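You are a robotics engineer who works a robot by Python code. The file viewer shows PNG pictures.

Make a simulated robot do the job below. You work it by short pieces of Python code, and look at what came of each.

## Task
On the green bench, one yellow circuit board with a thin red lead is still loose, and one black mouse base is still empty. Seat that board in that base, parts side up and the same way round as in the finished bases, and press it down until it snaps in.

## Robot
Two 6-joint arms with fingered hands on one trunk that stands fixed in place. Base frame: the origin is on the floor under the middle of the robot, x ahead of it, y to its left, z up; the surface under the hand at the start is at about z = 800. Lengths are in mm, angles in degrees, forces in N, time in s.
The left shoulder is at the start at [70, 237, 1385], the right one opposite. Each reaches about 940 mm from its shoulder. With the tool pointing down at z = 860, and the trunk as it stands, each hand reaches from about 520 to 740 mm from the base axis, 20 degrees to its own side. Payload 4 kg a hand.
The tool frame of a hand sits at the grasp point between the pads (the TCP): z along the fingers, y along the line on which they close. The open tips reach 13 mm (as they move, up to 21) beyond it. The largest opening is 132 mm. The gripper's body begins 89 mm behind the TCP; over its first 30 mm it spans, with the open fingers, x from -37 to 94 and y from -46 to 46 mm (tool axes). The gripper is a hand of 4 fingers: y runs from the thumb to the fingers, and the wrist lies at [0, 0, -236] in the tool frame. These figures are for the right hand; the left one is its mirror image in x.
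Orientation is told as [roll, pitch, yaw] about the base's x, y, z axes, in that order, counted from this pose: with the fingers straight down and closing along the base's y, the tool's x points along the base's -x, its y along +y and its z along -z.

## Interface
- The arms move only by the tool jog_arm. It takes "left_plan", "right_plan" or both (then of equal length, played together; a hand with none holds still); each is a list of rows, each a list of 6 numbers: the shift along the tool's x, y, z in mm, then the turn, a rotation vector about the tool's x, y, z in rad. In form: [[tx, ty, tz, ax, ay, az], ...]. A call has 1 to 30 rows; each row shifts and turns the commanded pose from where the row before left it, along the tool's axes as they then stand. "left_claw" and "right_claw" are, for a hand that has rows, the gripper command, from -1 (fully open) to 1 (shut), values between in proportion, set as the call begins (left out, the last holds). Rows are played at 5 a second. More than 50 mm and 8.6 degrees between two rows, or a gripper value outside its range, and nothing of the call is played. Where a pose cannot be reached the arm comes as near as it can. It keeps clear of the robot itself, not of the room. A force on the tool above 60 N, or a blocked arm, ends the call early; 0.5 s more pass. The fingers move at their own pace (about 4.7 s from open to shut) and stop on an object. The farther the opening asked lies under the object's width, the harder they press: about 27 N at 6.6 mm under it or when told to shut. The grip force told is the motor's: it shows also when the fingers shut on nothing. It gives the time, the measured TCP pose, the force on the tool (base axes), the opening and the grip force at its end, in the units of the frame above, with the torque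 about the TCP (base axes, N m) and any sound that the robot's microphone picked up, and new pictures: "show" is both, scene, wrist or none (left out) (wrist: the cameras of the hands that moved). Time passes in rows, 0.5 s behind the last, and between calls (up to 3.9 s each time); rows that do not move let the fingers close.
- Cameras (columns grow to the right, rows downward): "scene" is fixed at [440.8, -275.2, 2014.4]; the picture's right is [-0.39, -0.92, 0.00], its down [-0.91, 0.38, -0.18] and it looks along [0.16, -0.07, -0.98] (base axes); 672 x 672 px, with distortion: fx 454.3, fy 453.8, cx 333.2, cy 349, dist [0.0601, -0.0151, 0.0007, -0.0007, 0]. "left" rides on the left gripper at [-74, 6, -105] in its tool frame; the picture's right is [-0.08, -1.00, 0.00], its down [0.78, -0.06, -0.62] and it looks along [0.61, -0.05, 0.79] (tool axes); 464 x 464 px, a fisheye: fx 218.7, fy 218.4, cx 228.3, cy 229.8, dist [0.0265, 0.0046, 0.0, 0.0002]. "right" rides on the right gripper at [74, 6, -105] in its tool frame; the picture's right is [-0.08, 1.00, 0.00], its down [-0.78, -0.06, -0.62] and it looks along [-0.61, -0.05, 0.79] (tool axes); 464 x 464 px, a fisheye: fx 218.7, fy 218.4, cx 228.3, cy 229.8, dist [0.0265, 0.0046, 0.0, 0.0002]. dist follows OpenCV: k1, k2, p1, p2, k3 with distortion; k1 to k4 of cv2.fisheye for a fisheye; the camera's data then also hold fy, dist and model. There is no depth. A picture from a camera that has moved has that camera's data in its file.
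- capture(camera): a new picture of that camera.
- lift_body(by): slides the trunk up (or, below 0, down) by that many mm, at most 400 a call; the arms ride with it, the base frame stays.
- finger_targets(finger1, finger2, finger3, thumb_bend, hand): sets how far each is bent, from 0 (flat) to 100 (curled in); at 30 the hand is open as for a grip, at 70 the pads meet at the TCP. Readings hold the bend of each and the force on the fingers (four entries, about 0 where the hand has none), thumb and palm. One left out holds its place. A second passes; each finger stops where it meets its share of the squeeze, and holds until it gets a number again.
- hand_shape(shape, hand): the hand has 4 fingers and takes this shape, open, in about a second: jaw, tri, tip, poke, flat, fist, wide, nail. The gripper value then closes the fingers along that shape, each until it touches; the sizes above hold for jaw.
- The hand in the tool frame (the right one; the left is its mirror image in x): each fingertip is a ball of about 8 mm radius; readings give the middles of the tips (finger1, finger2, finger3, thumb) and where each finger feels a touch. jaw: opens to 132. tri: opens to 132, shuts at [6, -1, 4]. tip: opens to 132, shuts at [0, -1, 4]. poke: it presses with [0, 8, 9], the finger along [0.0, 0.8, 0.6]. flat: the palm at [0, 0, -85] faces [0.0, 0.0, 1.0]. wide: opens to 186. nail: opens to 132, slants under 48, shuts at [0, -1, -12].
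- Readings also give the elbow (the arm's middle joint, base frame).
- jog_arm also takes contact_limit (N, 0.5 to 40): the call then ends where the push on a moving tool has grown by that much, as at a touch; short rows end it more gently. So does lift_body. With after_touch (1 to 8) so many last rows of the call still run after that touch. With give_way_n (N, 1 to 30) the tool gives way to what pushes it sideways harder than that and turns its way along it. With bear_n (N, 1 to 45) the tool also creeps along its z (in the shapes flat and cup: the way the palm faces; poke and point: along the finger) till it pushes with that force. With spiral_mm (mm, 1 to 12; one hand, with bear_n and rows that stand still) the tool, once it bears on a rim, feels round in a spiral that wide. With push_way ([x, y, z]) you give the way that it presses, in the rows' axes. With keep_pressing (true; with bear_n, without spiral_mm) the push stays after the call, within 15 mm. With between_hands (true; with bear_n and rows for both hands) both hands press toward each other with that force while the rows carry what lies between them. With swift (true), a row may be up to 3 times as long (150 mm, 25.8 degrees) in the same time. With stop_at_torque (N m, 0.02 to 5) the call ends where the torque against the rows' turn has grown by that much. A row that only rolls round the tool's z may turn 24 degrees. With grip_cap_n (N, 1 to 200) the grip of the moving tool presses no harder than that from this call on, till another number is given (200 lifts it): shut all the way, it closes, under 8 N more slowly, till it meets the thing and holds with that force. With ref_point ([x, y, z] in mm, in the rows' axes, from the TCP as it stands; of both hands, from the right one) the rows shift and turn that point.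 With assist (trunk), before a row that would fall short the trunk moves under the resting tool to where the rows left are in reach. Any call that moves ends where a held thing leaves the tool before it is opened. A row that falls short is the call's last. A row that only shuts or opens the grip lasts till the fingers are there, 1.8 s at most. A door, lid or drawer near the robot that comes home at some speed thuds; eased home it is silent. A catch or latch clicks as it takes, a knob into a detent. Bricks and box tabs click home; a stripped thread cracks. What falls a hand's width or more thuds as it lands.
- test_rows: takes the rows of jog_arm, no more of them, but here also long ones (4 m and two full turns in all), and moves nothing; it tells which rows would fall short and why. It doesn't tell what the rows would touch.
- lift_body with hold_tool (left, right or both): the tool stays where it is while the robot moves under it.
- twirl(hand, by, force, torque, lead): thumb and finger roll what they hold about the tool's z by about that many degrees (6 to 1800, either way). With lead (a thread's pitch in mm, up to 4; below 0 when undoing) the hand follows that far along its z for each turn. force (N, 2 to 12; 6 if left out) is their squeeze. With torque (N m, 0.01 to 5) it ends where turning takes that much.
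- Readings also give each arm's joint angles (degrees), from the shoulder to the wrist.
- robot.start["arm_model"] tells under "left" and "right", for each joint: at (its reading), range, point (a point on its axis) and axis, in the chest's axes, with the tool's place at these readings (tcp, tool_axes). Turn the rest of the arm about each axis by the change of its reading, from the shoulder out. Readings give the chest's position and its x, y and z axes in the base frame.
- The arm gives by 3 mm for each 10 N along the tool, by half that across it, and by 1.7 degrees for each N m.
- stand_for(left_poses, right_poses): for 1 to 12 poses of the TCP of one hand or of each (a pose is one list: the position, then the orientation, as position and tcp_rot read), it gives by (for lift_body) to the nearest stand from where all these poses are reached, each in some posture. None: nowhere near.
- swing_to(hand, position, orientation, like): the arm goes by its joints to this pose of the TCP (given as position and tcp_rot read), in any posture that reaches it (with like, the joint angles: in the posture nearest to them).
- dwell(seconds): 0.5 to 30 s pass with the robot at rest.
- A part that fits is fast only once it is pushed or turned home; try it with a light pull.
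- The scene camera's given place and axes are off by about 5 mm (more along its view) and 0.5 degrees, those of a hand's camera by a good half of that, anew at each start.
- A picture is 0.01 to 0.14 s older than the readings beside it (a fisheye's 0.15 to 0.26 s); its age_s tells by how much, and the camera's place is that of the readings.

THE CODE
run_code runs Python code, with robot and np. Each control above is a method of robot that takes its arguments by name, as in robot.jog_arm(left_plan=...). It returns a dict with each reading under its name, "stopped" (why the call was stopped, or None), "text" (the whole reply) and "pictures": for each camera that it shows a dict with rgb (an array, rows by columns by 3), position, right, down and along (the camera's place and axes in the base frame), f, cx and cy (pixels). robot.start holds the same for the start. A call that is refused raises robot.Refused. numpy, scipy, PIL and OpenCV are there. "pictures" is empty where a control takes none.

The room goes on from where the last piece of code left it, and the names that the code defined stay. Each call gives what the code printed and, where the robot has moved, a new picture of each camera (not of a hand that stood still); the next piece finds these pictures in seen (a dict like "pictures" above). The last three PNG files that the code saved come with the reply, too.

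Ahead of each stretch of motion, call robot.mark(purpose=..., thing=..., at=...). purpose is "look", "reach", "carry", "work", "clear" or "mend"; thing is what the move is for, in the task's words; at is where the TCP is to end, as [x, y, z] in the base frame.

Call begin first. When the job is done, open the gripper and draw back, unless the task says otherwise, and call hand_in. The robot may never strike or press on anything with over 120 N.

Request:
begin()

```text
The code runs in /workdir/runs/start0.
time: 0.0
left_position: [700.1, 237.0, 1002.6]
left_tcp_rot: [0.0, 0.1, 0.0]
left_wrist_force: [0.4, 0.4, -0.6]
left_wrist_torque: [0.0, 0.0, 0.0]
left_finger_gap: 132.0
left_gripper_force: 0.1
left_shape: jaw
left_bend: [30.0, 30.0, 30.0, 30.0]
left_finger forces: [0.1, 0.0, 0.0, 0.0, 0.1, 0.0]
left_fingertips: [[-23.1, 73.3, 5.1], [0.6, 73.6, 4.2], [22.6, 73.7, 4.8], [-0.2, -76.1, 4.0]]
left_joint angles: [49.2, 0.0, 0.0, 56.9, 0.0, -106.0, 90.0]
left_elbow: [361.3, 236.0, 1175.7]
right_position: [274.2, -851.4, 959.3]
right_tcp_rot: [-0.1, 0.0, 0.1]
right_wrist_force: [0.4, 0.8, 0.3]
right_wrist_torque: [-0.01, 0.01, -0.04]
right_finger_gap: 131.9
right_gripper_force: 0.0
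right_shape: jaw
right_bend: [30.0, 30.0, 30.0, 30.0]
right_finger forces: [0.0, 0.1, 0.0, 0.1, 0.0, 0.0]
right_fingertips: [[22.7, 73.9, 4.8], [0.0, 73.9, 4.9], [-23.4, 74.1, 4.7], [-0.4, -74.8, 3.5]]
right_joint angles: [-12.8, 77.2, 0.0, 42.9, 90.9, -72.0, -138.7]
right_elbow: [80.8, -585.3, 1299.9]
trunk travel left (down, up): [-868.0, 72.0]
chest position: [1.6, -0.0, 1385.3]
chest axes: [[1.0, 0.0002, -0.0003], [-0.0002, 1.0, 0.0001], [0.0003, -0.0001, 1.0]]
at 0 s; pictures: scene, right, left
```

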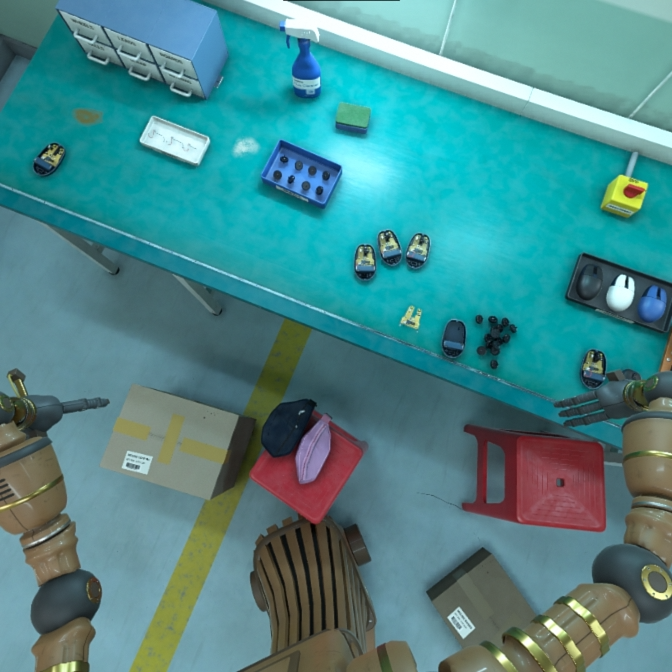

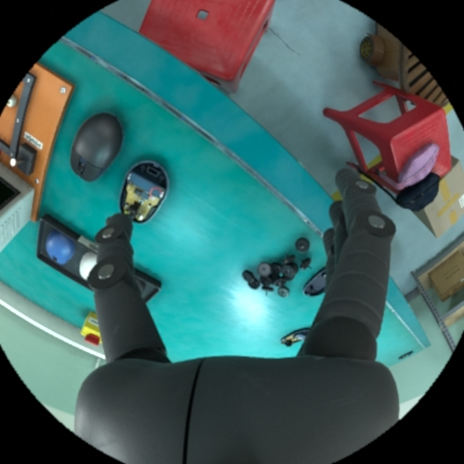

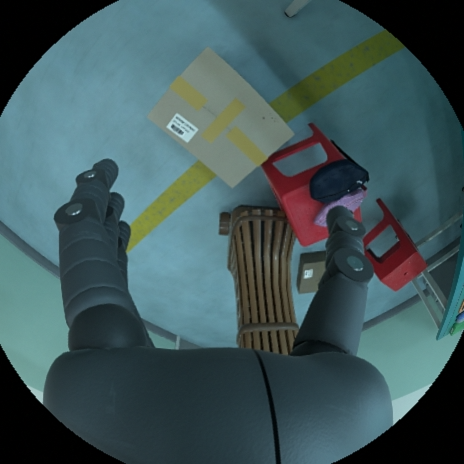

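```python
import cv2, json
from PIL import Image
s=robot.start
print(s.keys())
print(s['arm_model'])
for k,v in s['pictures'].items():
    print(k,{a:(b if a!='rgb' else b.shape) for a,b in v.items()})
sc=s['pictures']['scene']
def crop(img,x0,y0,x1,y1,sc=6,name='crop.png'):
    c=cv2.resize(img[y0:y1,x0:x1],None,fx=sc,fy=sc,interpolation=cv2.INTER_CUBIC)
    Image.fromarray(c).save(name)
crop(sc['rgb'],335,215,525,385,6,'a.png')
crop(sc['rgb'],390,295,480,370,12,'b.png')
crop(s['pictures']['right']['rgb'],100,145,190,235,10,'c.png')
print([m for m in dir(robot) if not m.startswith('_')])
```

```text
dict_keys(['stopped', 'text', 'time', 'left_position', 'left_tcp_rot', 'left_wrist_force', 'left_wrist_torque', 'left_finger_gap', 'left_gripper_force', 'left_shape', 'left_bend', 'left_finger forces', 'left_fingertips', 'left_joint angles', 'left_elbow', 'right_position', 'right_tcp_rot', 'right_wrist_force', 'right_wrist_torque', 'right_finger_gap', 'right_gripper_force', 'right_shape', 'right_bend', 'right_finger forces', 'right_fingertips', 'right_joint angles', 'right_elbow', 'trunk travel left (down, up)', 'chest position', 'chest axes', 'pictures', 'arm_model'])
{'left': {'at': [49.18, 0.02, 0.0, 56.85, 0.02, -106.03, 90.02], 'range': [[-66.0, 170.0], [-23.0, 147.0], [0.0, 0.0], [2.0, 144.0], [-164.0, 164.0], [-115.0, 115.0], [-172.0, 172.0]], 'point': [[69.6, 163.9, 0.3], [69.6, 236.9, 0.2], [151.0, 236.9, -70.0], [361.3, 237.0, -210.3], [475.0, 237.0, -210.1], [698.3, 237.0, -145.9], [698.3, 237.0, -200.9]], 'axis': [[0.0, -1.0, 0.0001], [0.6534, 0.0001, 0.757], [0.0, 0.0, 0.0], [0.0002, -1.0, -0.0001], [-0.961, -0.0002, -0.2765], [0.0001, -1.0, 0.0003], [-0.0004, 0.0003, 1.0]], 'slides': [False, False, False, False, False, False, False], 'tcp': [698.3, 237.0, -382.2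], 'tool_axes': [[-1.0, -0.0005, -0.0004], [-0.0005, 1.0, -0.0003], [0.0004, -0.0003, -1.0]]}, 'right': {'at': [-12.77, 77.21, 0.0, 42.91, 90.93, -72.01, -138.69], 'range': [[-66.0, 170.0], [-23.0, 147.0], [0.0, 0.0], [2.0, 144.0], [-164.0, 164.0], [-115.0, 115.0], [-172.0, 172.0]], 'point': [[69.6, -163.6, 0.3], [69.6, -236.6, 0.3], [64.3, -341.4, -22.9], [82.6, -586.1, -84.0], [127.8, -684.9, -117.2], [273.8, -850.8, -188.9], [273.8, -850.8, -243.9]], 'axis': [[0.0, -1.0, 0.0001], [-0.9753, 0.0, 0.2208], [0.0, 0.0, 0.0], [0.2153, -0.2213, 0.9511], [0.6282, -0.7143, -0.3084], [-0.7511, -0.6602, -0.0006], [0.0007, 0.0001, -1.0]], 'slides': [False, False, False, False, False, False, False], 'tcp': [273.9, -850.8, -425.2], 'tool_axes': [[-1.0, -0.0001, -0.0007], [-0.0001, 1.0, 0.0001], [0.0007, 0.0001, -1.0]]}}
scene {'position': array([ 440.8, -275.2, 2014.4]), 'right': array([-0.3871, -0.9221,  0.    ]), 'down': array([-0.9072,  0.3808, -0.1786]), 'along': array([ 0.1647, -0.0691, -0.9839]), 'f': 454.3, 'cx': 333.2, 'cy': 349.0, 'fy': 453.8, 'dist': array([ 0.0601, -0.0151,  0.0007, -0.0007,  0.    ]), 'model': 'radial', 'age_s': 0.069, 'rgb': (672, 672, 3)}
right {'position': array([ 200.1, -845.4, 1065.8]), 'right': array([ 7.900e-02,  9.969e-01, -5.000e-04]), 'down': array([ 0.784 , -0.0619,  0.6177]), 'along': array([ 0.6157, -0.0492, -0.7864]), 'f': 218.7, 'cx': 228.3, 'cy': 229.8, 'fy': 218.4, 'dist': array([0.0265, 0.0046, 0.    , 0.0002]), 'model': 'fisheye', 'age_s': 0.253, 'rgb': (464, 464, 3)}
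left {'position': array([ 773.2,  242.8, 1108. ]), 'right': array([ 7.68e-02, -9.97e-01,  7.00e-04]), 'down': array([-0.7835, -0.0598,  0.6185]), 'along': array([-0.6167, -0.0481, -0.7858]), 'f': 218.7, 'cx': 228.3, 'cy': 229.8, 'fy': 218.4, 'dist': array([0.0265, 0.0046, 0.    , 0.0002]), 'model': 'fisheye', 'age_s': 0.233, 'rgb': (464, 464, 3)}
['Refused', 'start']
at 0 s; pictures: a.png, b.png, c.png
```

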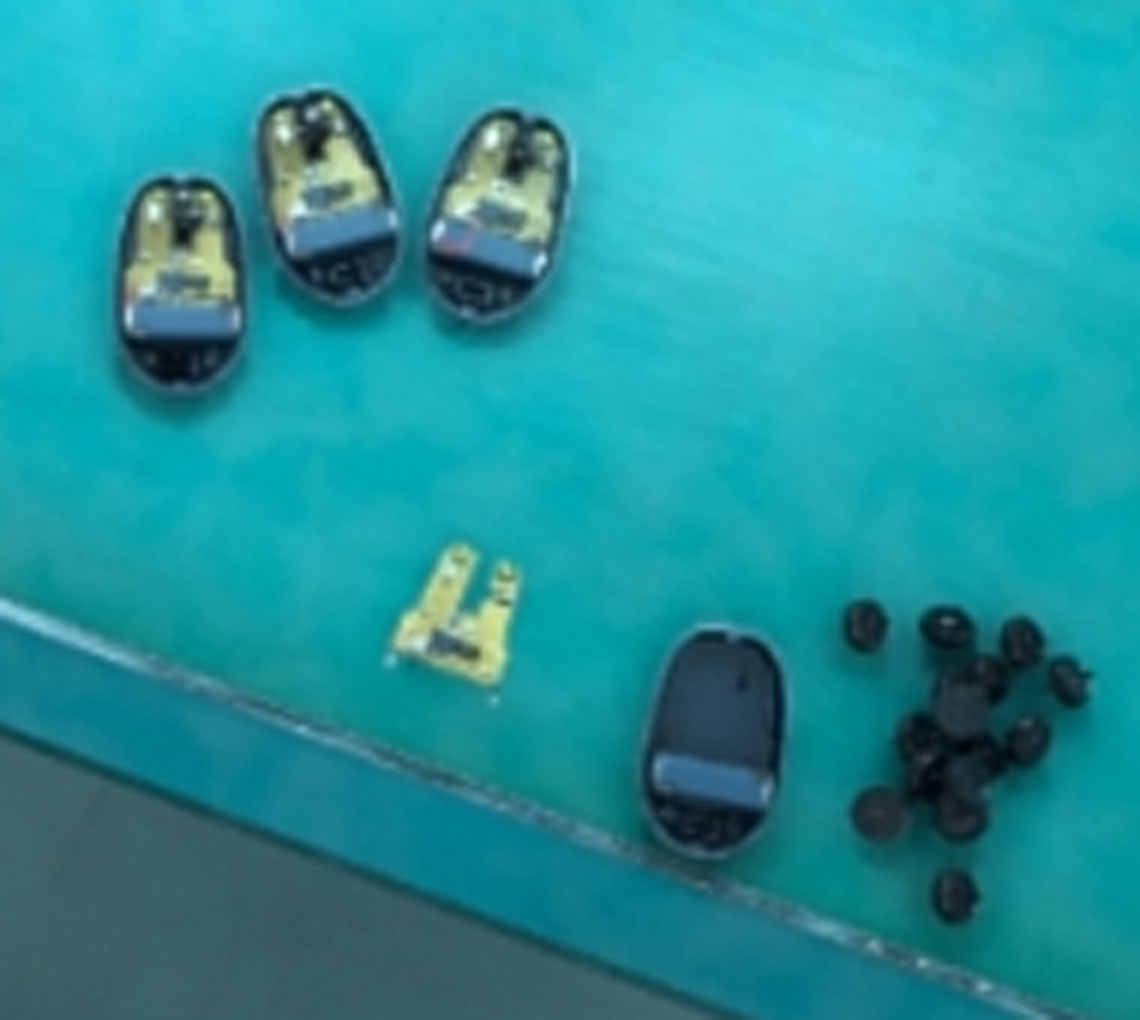

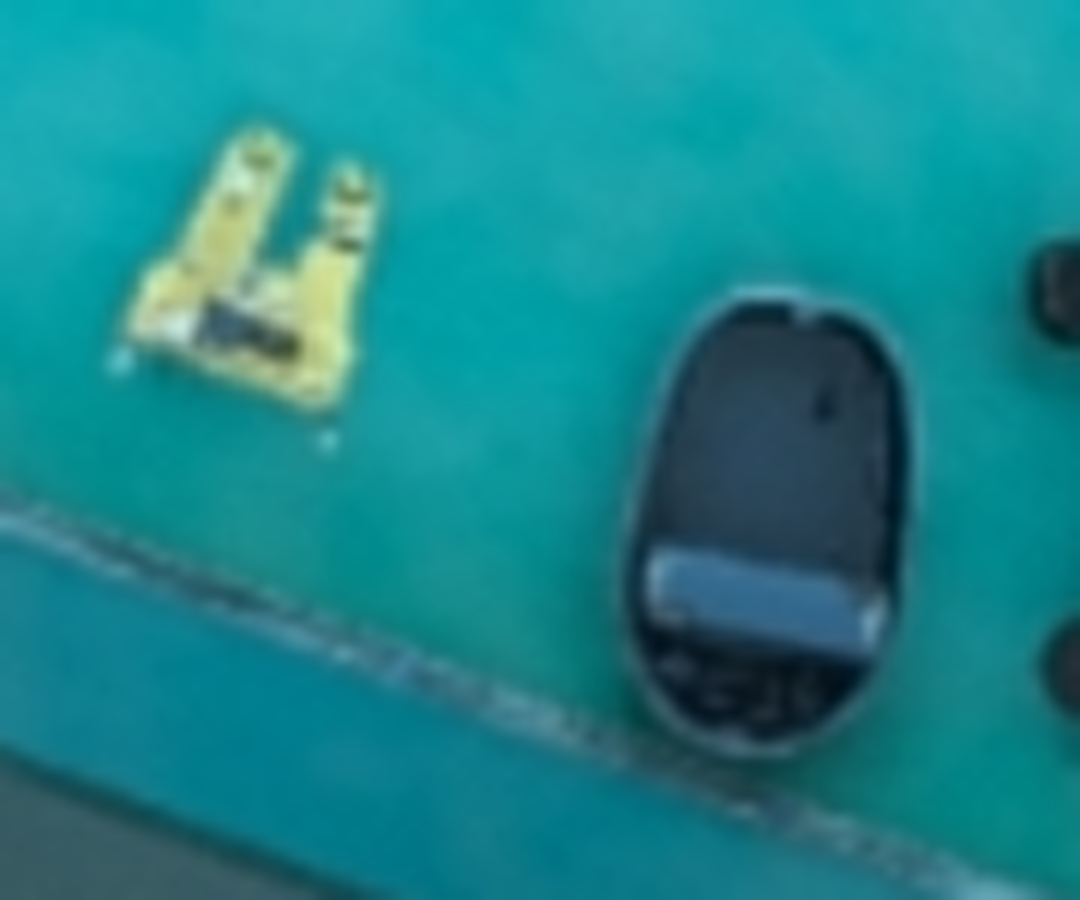

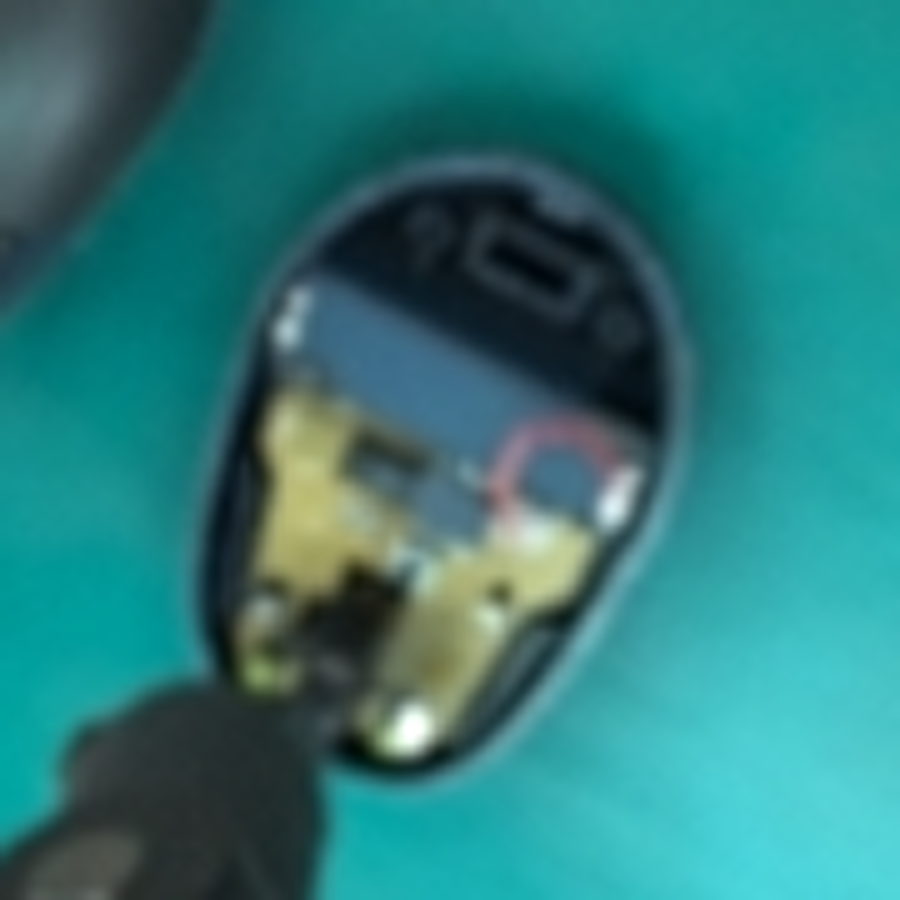

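```python
from scipy.spatial.transform import Rotation as Rot
def camR(c): 
    R=np.array([c['right'],c['down'],c['along']],float)
    u,_,vt=np.linalg.svd(R); return u@vt
def proj(c,P):
    P=np.asarray(P,float); sh=P.shape[:-1]
    q=(P.reshape(-1,3)-c['position'])@camR(c).T
    d=c['dist']
    if c['model']=='fisheye':
        r=np.hypot(q[:,0],q[:,1]); th=np.arctan2(r,q[:,2])
        td=th*(1+d[0]*th**2+d[1]*th**4+d[2]*th**6+d[3]*th**8)
        x=q[:,0]/np.maximum(r,1e-9)*td; y=q[:,1]/np.maximum(r,1e-9)*td
    else:
        a=q[:,0]/q[:,2]; b=q[:,1]/q[:,2]; r2=a*a+b*b
        k=1+d[0]*r2+d[1]*r2**2+d[4]*r2**3
        x=a*k+2*d[2]*a*b+d[3]*(r2+2*a*a); y=b*k+d[2]*(r2+2*b*b)+2*d[3]*a*b
    return np.stack([c['f']*x+c['cx'],c['fy']*y+c['cy']],-1).reshape(sh+(2,))
def ray(c,uv):
    uv=np.asarray(uv,float).reshape(-1,2); d=c['dist']
    x=(uv[:,0]-c['cx'])/c['f']; y=(uv[:,1]-c['cy'])/c['fy']
    if c['model']=='fisheye':
        td=np.hypot(x,y); th=td.copy()
        for _ in range(30): th=td/(1+d[0]*th**2+d[1]*th**4+d[2]*th**6+d[3]*th**8)
        q=np.stack([np.sin(th)*x/np.maximum(td,1e-9),np.sin(th)*y/np.maximum(td,1e-9),np.cos(th)],-1)
    else:
        K=np.array([[c['f'],0,c['cx']],[0,c['fy'],c['cy']],[0,0,1]])
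        p=cv2.undistortPoints(uv.reshape(-1,1,2),K,np.array(d)).reshape(-1,2)
        q=np.c_[p,np.ones(len(p))]; q/=np.linalg.norm(q,axis=1)[:,None]
    return q@camR(c)
def onz(c,uv,z):
    r=ray(c,uv); t=(z-c['position'][2])/r[:,2]
    return np.squeeze(c['position']+r*t[:,None])
def tri(obs):
    A=np.zeros((3,3));b=np.zeros(3)
    for c,uv in obs:
        r=ray(c,uv)[0]; M=np.eye(3)-np.outer(r,r); A+=M; b+=M@c['position']
    P=np.linalg.solve(A,b)
    return P,[np.round(proj(c,P)-np.array(uv),2) for c,uv in obs]
def avgcap(cam,n=12):
    ims=[]
    for i in range(n):
        r=robot.capture(camera=cam); c=r['pictures'][cam]; ims.append(c['rgb'].astype(np.float32))
    c=dict(c); c['rgbf']=np.mean(ims,0); c['rgb']=np.clip(c['rgbf']+.5,0,255).astype(np.uint8); c['r']={k:v for k,v in r.items() if k!='pictures'}
    return c
def ortho(c,ctr,z,half=60,res=8,ang=0,grid=10,gamma=1.0):
    # picture up = direction ang (deg from base x); picture left = ang+90
    n=int(2*half*res); g=(np.arange(n)+.5)/res-half
    a=np.radians(ang); u=np.array([np.cos(a),np.sin(a)]); l=np.array([-np.sin(a),np.cos(a)])
    XY=np.array(ctr[:2])-g[:,None,None]*u-g[None,:,None]*l
    uv=proj(c,np.concatenate([XY,np.full((n,n,1),z)],-1)).astype(np.float32)
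    src=c.get('rgbf',c['rgb']).astype(np.float32)
    im=cv2.remap(src,uv[...,0],uv[...,1],cv2.INTER_CUBIC)
    im=(255*(np.clip(im,0,255)/255)**gamma).astype(np.uint8)
    if grid:
        for k in np.arange(-(half//grid)*grid,half+1,grid):
            p=int((half-k)*res)
            cv2.putText(im,str(int(k)),(p-10,12),0,.4,(255,255,255),1); cv2.putText(im,str(int(k)),(2,p+4),0,.4,(255,255,255),1)
            for k2 in np.arange(-(half//grid)*grid,half+1,grid):
                cv2.circle(im,(p,int((half-k2)*res)),1,(255,0,255),-1)
    return im
def save(im,n): Image.fromarray(im).save(n)
np.set_printoptions(precision=2,suppress=True)
S0=avgcap('scene',16); R0=avgcap('right',12)
print(S0['r'])
print(onz(S0,[(411.5,318),(454,338.5),(594,368),(365,261)],805))
print(tri([(S0,(494,364)),(R0,(302,244.5))]))
print(tri([(S0,(594,368)),(R0,(144,192))]))
save(ortho(S0,(525,-600),803,110,5),'a.png')
crop(R0['rgb'],230,210,350,360,7,'b.png')
save(ortho(R0,onz(R0,(144,192),810),810,60,8,gamma=.7),'c.png')
```

```text
{'stopped': None, 'text': 'taken', 'taken': ''}
[[ 639.91 -591.03  805.  ]
 [ 543.37 -672.92  805.  ]
 [ 329.74 -975.79  805.  ]
 [ 839.82 -539.22  805.  ]]
(array([ 440.77, -741.49,  807.46]), [array([ 0.4 , -0.72]), array([ 0.94, -0.92])])
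(array([ 329.4 , -976.63,  802.01]), [array([-0.29,  0.15]), array([-0.48,  0.24])])
at 0 s; pictures: a.png, b.png, c.png
```

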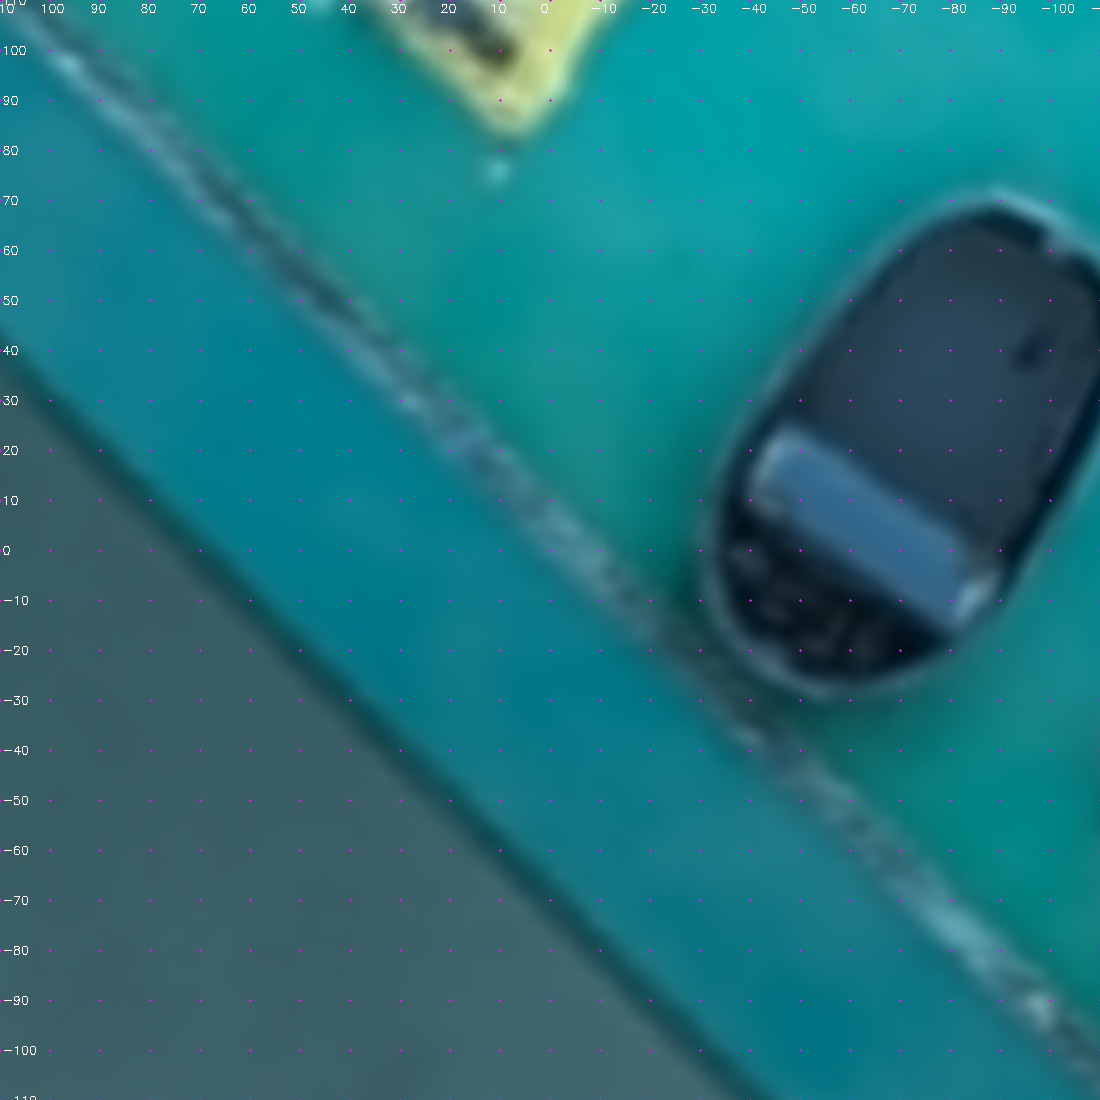

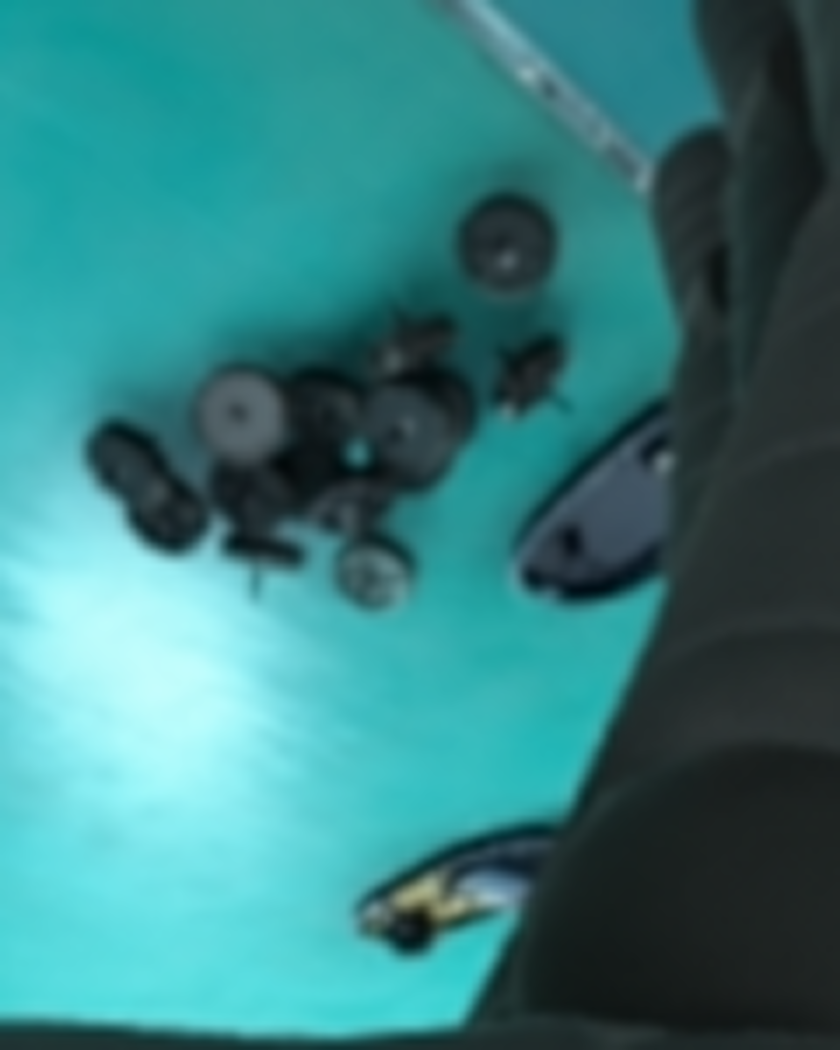

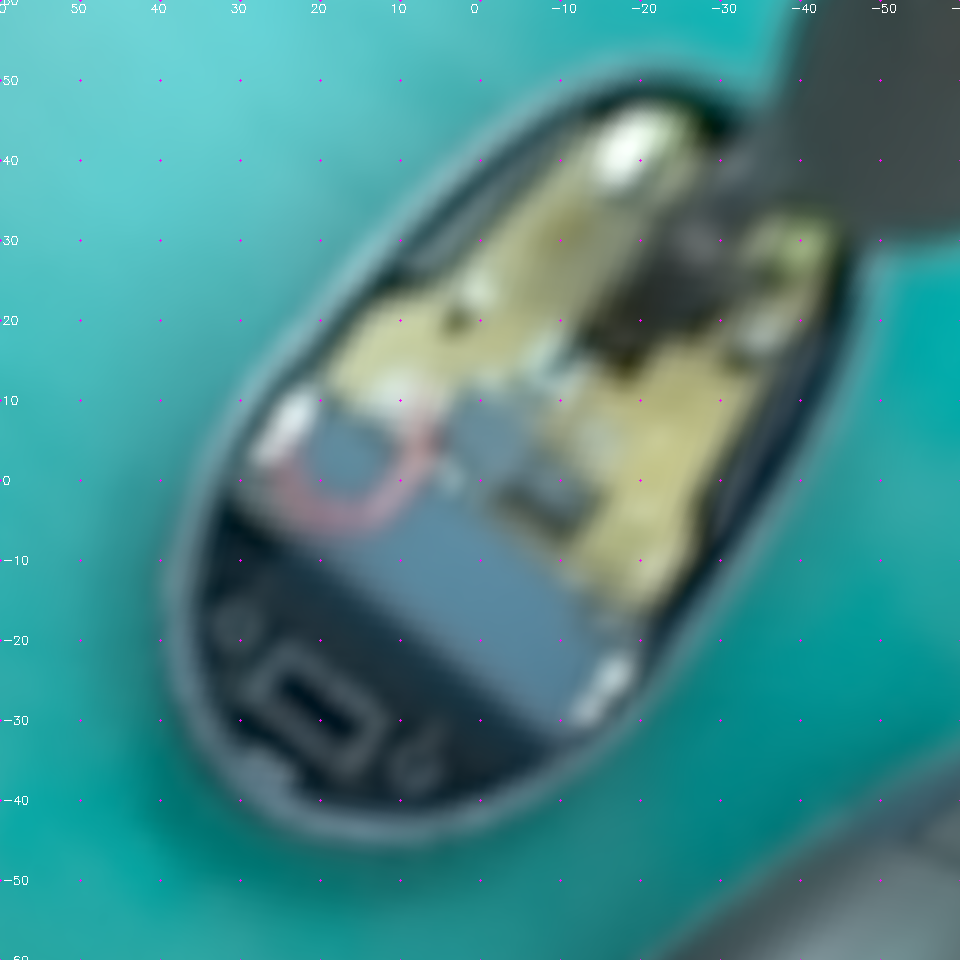

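```python
a=ortho(S0,(640,-591),803,50,8,ang=-40)
b=ortho(S0,(543,-673),808,60,800/120,ang=-30,gamma=.6)
save(np.hstack([a,b]),'a.png')
fin=[onz(S0,p,808) for p in [(365,262),(389.3,247.5),(418,251)]]
print(fin)
save(np.hstack([ortho(S0,f,808,60,5,ang=an,gamma=.7) for f,an in zip(fin,(-23,-7,-38))]),'b.png')
save(ortho(R0,onz(R0,(144,192),808)+np.array([4,-4,0]),808,60,8,ang=-34,gamma=.7),'c.png')
```

```text
[array([ 836.14, -537.4 ,  808.  ]), array([ 848.84, -617.09,  808.  ]), array([ 808.11, -686.67,  808.  ])]
at 0 s; pictures: a.png, b.png, c.png
```

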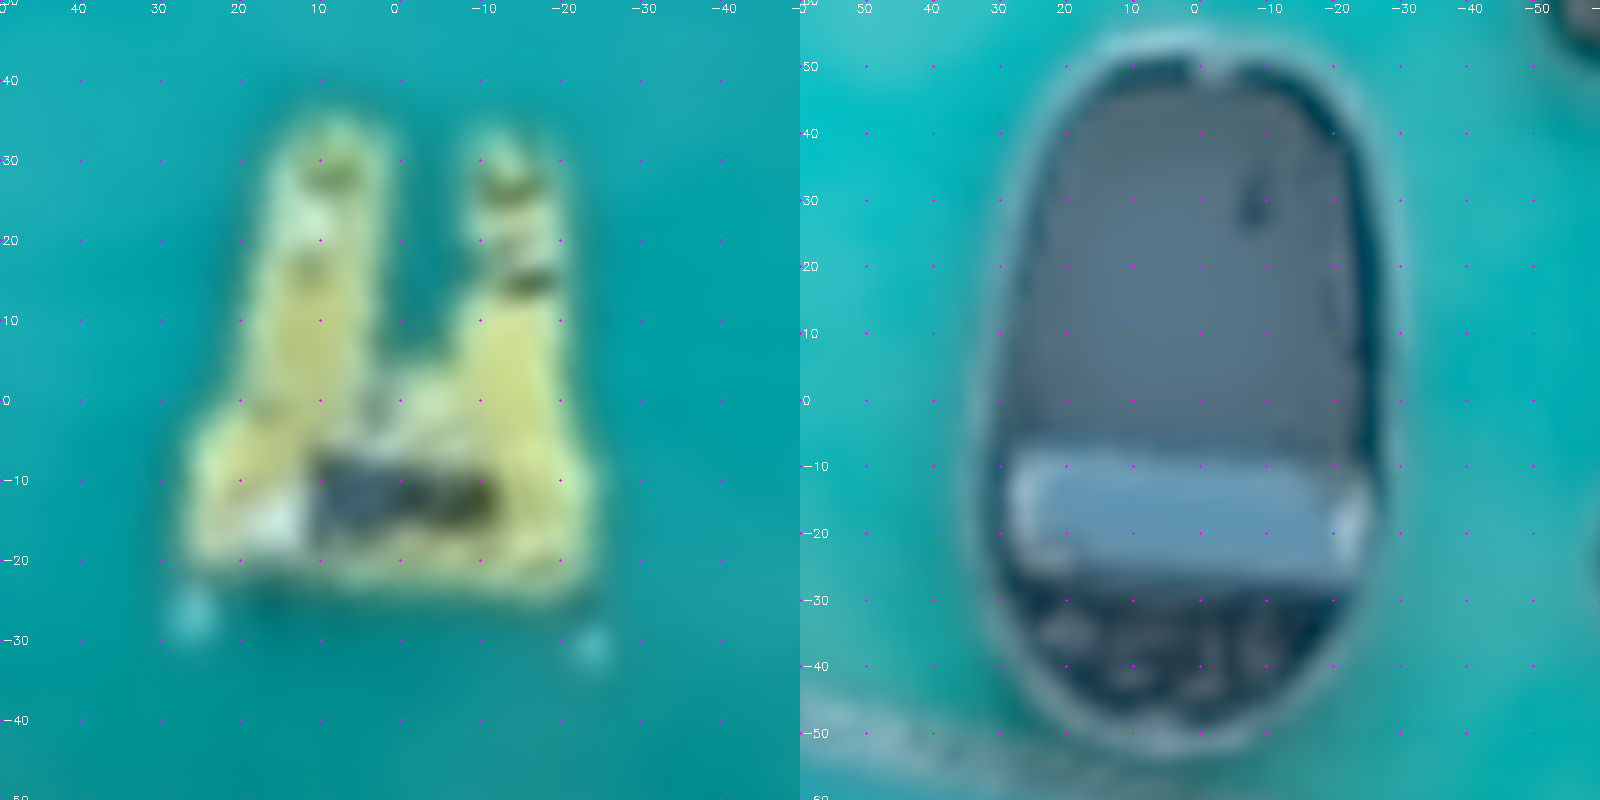

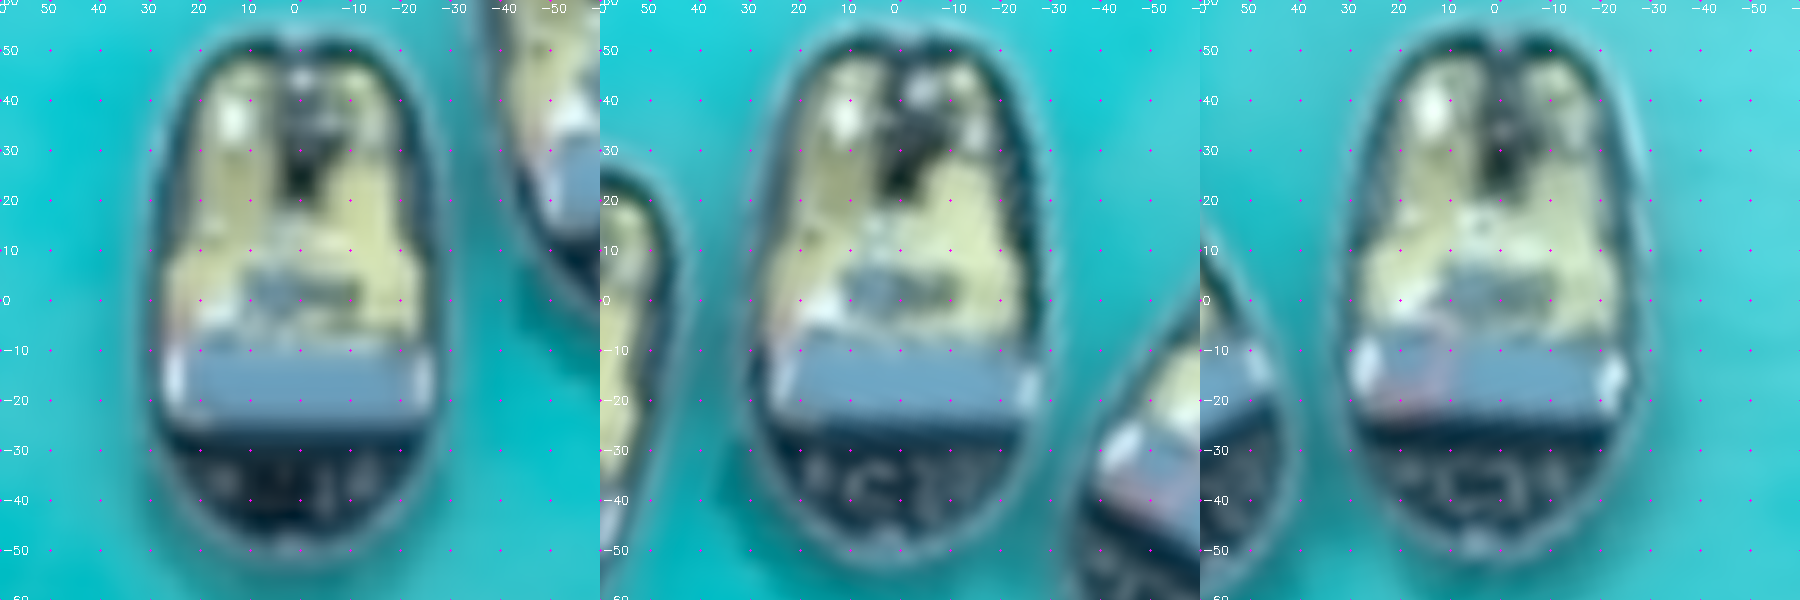

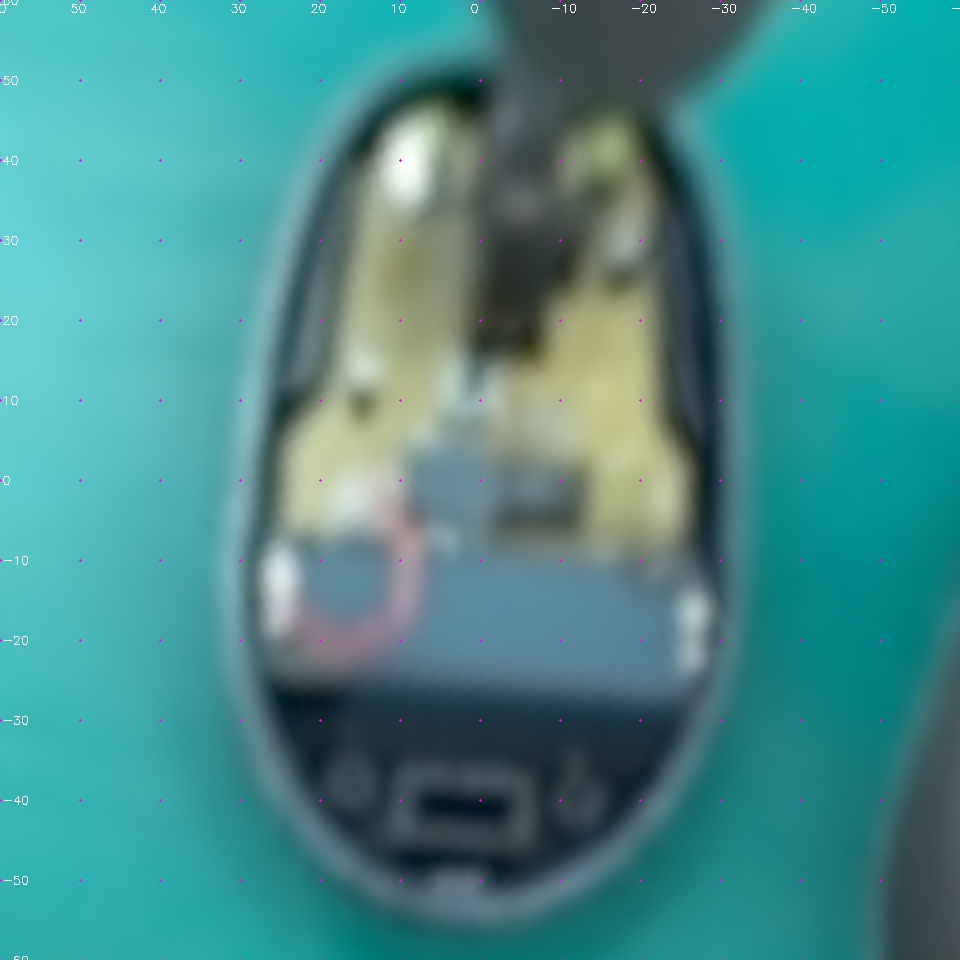

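```python
for poses in ([[640,-591,800,0,0,-43]],[[640,-591,800,0,0,-43],[640,-591,880,0,0,-43],[560,-682,805,0,0,-33],[560,-682,900,0,0,-33]],[[650,-600,790,0,0,-43],[560,-682,900,0,0,-33]]):
    print(robot.stand_for(right_poses=poses))
L0=avgcap('left',4)
crop(L0['rgb'],190,110,464,380,4,'a.png')
crop(S0['rgb'],200,380,672,672,3,'b.png')
crop(S0['rgb'],540,330,672,470,7,'c.png')
```

```text
{'stopped': None, 'text': 'by: None', 'by': None, 'pictures': {}}
{'stopped': None, 'text': 'by: None', 'by': None, 'pictures': {}}
{'stopped': None, 'text': 'by: None', 'by': None, 'pictures': {}}
at 0 s; pictures: scene, a.png, b.png, c.png
```

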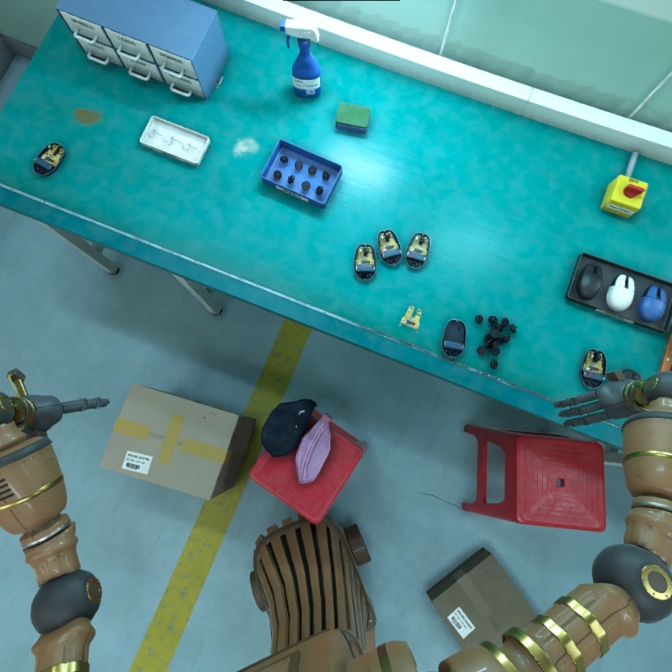

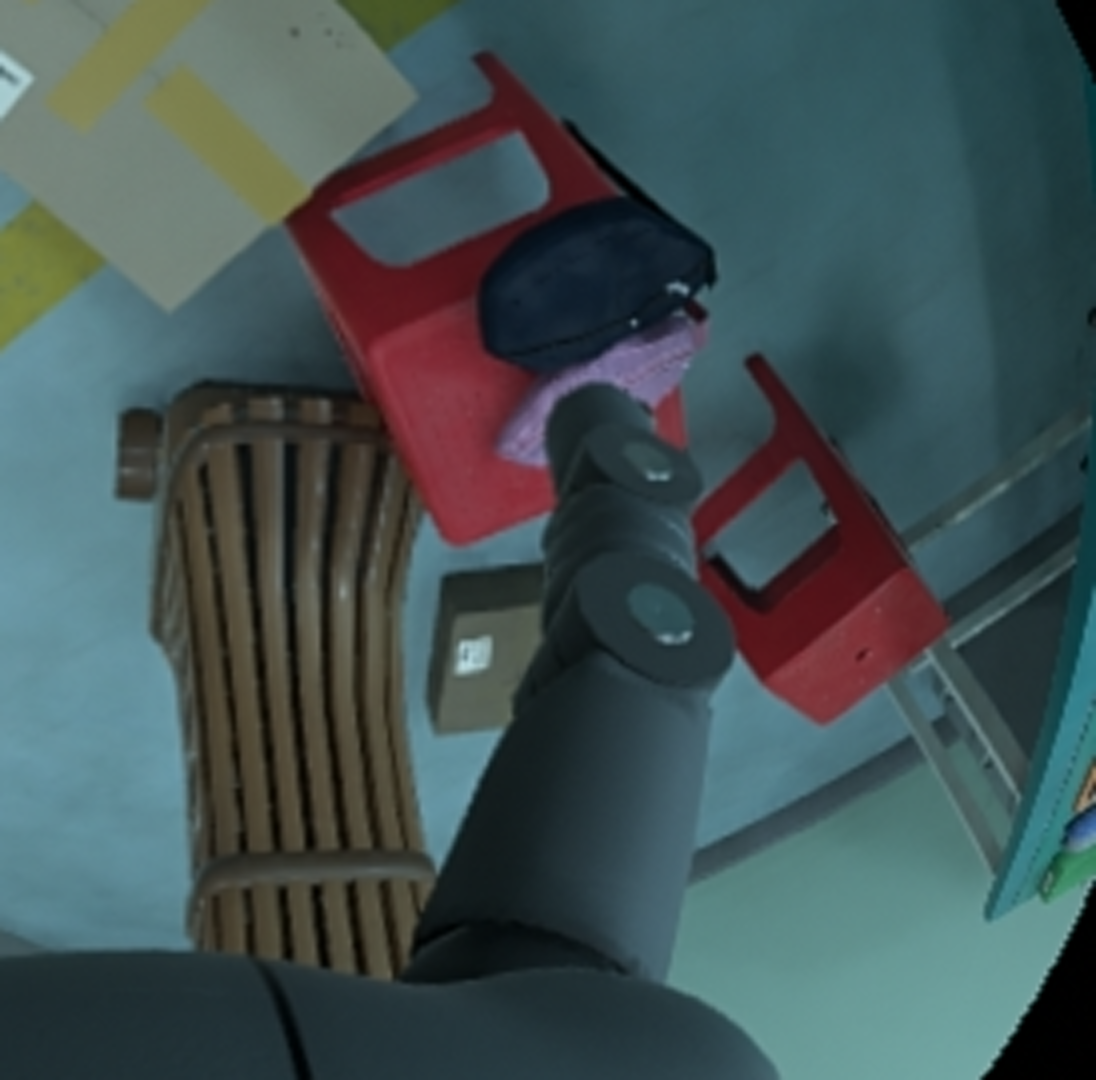

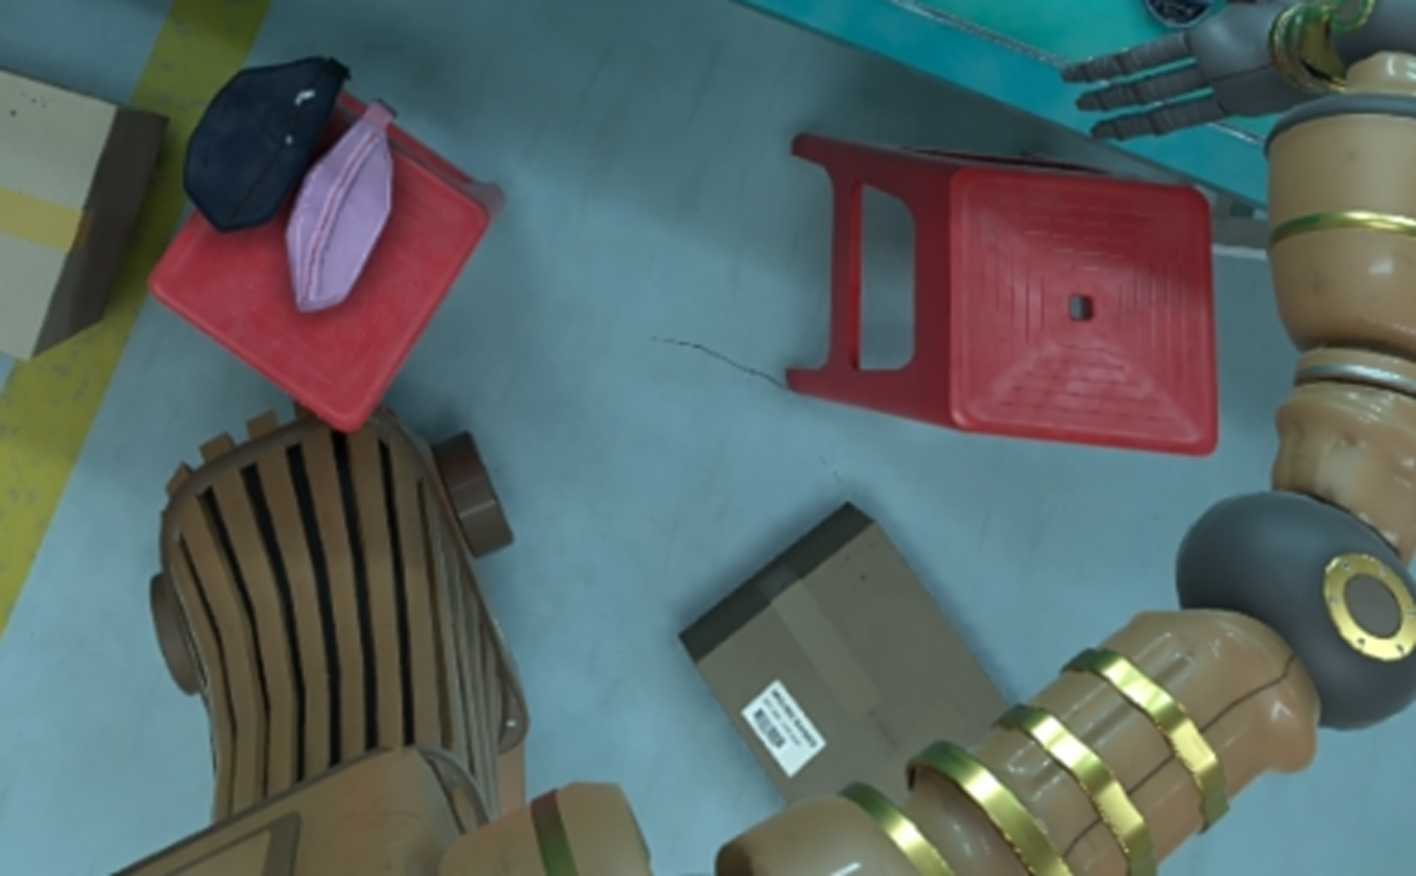

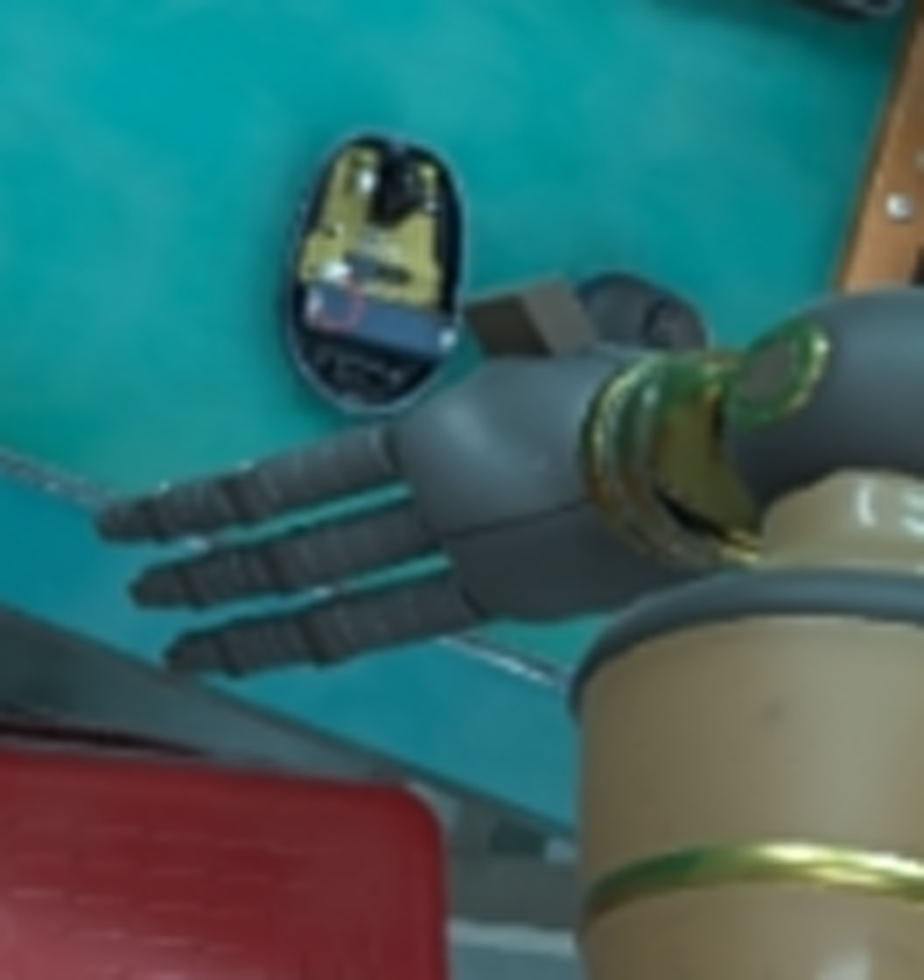

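```python
from scipy.optimize import least_squares
AM=s['arm_model']
def fk(q,hand='right',chest=np.array([1.6,0,1385.3]),full=False):
    m=AM[hand]; R=np.eye(3); t=np.zeros(3); pts=[]
    for i in range(7):
        p=np.array(m['point'][i]); pts.append(R@p+t+chest)
        ax=np.array(m['axis'][i])
        if not ax.any(): continue
        Ri=Rot.from_rotvec(ax/np.linalg.norm(ax)*np.radians(q[i]-m['at'][i])).as_matrix()
        t=t+R@(p-Ri@p); R=R@Ri
    P=R@np.array(m['tcp'])+t+chest; A=R@np.array(m['tool_axes']).T
    return (P,A,pts) if full else (P,A)
D0=np.diag([-1.,1,-1])
def rpy2R(r): return Rot.from_euler('xyz',r,degrees=True).as_matrix()@D0
def R2rpy(R): return Rot.from_matrix(R@D0).as_euler('xyz',degrees=True)
idx=[0,1,3,4,5,6]
def ik(P,R,by=0,q0=None,hand='right'):
    m=AM[hand]; q0=np.array(m['at'] if q0 is None else q0,float); rg=np.array(m['range'])[idx]
    def f(x):
        q=np.zeros(7); q[idx]=x; p,A=fk(q,hand,np.array([1.6,0,1385.3+by]))
        return np.r_[p-P,200*Rot.from_matrix(A@R.T).as_rotvec()]
    r=least_squares(f,np.clip(q0[idx],rg[:,0]+.01,rg[:,1]-.01),bounds=(rg[:,0],rg[:,1])); q=np.zeros(7); q[idx]=r.x
    return q,np.linalg.norm(r.fun)
pts=np.array(AM['right']['point']); print(np.linalg.norm(pts[3]-pts[1]),np.linalg.norm(pts[5]-pts[3]))
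for by in (0,-100,-150,-200,-250,-300,-350,-400):
    for P,y in (([640,-591,800],-43),([560,-682,805],-33)):
        q,e=ik(np.array(P),rpy2R([0,0,y]),by); print(by,P,q.round(0),round(e,1),fk(q,chest=np.array([1.6,0,1385.3+by]),full=True)[2][3].round(0))
for P in ([640,-591,800,0,0,-43],[640,-591,860,0,0,-43],[620,-571,800,0,0,-43],[600,-551,800,0,0,-43],[560,-682,805,0,0,-33],[543,-673,805,0,0,-33],[640,-591,800,0,-5,-43],[640,-591,800,0,-10,-43],[640,-591,800,0,-20,-43],[640,-591,800,0,-30,-43]):
    print(P,robot.stand_for(right_poses=[P])['by'])
```

```text
359.7578908099168 342.9687157744857
0 [640, -591, 800] [ 51.  28.   0.  10.  18. -59. -77.] 37.5 [ 339. -403. 1212.]
0 [560, -682, 805] [ 47.  36.   0.  10.  26. -60. -97.] 30.1 [ 305. -450. 1214.]
-100 [640, -591, 800] [ 60.  30.   0.  10.  15. -73. -77.] 8.3 [ 357. -415. 1159.]
-100 [560, -682, 805] [ 57.  39.   0.  10.  21. -74. -97.] 1.5 [ 321. -464. 1161.]
-150 [640, -591, 800] [ 58.  31.   0.  22.  16. -84. -76.] 0.0 [ 349. -421. 1101.]
-150 [560, -682, 805] [ 47.  42.   0.  33.  27. -88. -91.] 0.0 [ 287. -477. 1078.]
-200 [640, -591, 800] [ 55.  33.   0.  35.  18. -94. -73.] 0.0 [ 337. -430. 1040.]
-200 [560, -682, 805] [ 46.  45.   0.  41.  29. -96. -89.] 0.0 [ 277. -488. 1032.]
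-250 [640, -591, 800] [  56.   34.    0.   41.   18. -102.  -72.] 0.0 [ 337. -436.  997.]
-250 [560, -682, 805] [  48.   46.    0.   46.   30. -103.  -88.] 0.0 [ 276. -496.  993.]
-300 [640, -591, 800] [  59.   35.    0.   44.   18. -107.  -72.] 0.0 [ 341. -440.  962.]
-300 [560, -682, 805] [  52.   47.    0.   49.   29. -108.  -88.] 0.0 [ 281. -500.  959.]
-350 [640, -591, 800] [  64.   35.    0.   45.   16. -112.  -73.] 0.0 [ 349. -441.  934.]
-350 [560, -682, 805] [  57.   48.    0.   50.   26. -114.  -88.] 0.0 [ 291. -501.  930.]
-400 [640, -591, 800] [  71.   34.    0.   41.   12. -115.  -75.] 4.9 [ 362. -438.  921.]
-400 [560, -682, 805] [  69.   46.    0.   41.   17. -115.  -93.] 13.1 [ 315. -493.  924.]
[640, -591, 800, 0, 0, -43] None
[640, -591, 860, 0, 0, -43] None
[620, -571, 800, 0, 0, -43] -300.0
[600, -551, 800, 0, 0, -43] -300.0
[560, -682, 805, 0, 0, -33] -300.0
[543, -673, 805, 0, 0, -33] -300.0
[640, -591, 800, 0, -5, -43] -300.0
[640, -591, 800, 0, -10, -43] -300.0
[640, -591, 800, 0, -20, -43] -300.0
[640, -591, 800, 0, -30, -43] -300.0
at 0 s; pictures: scene
```

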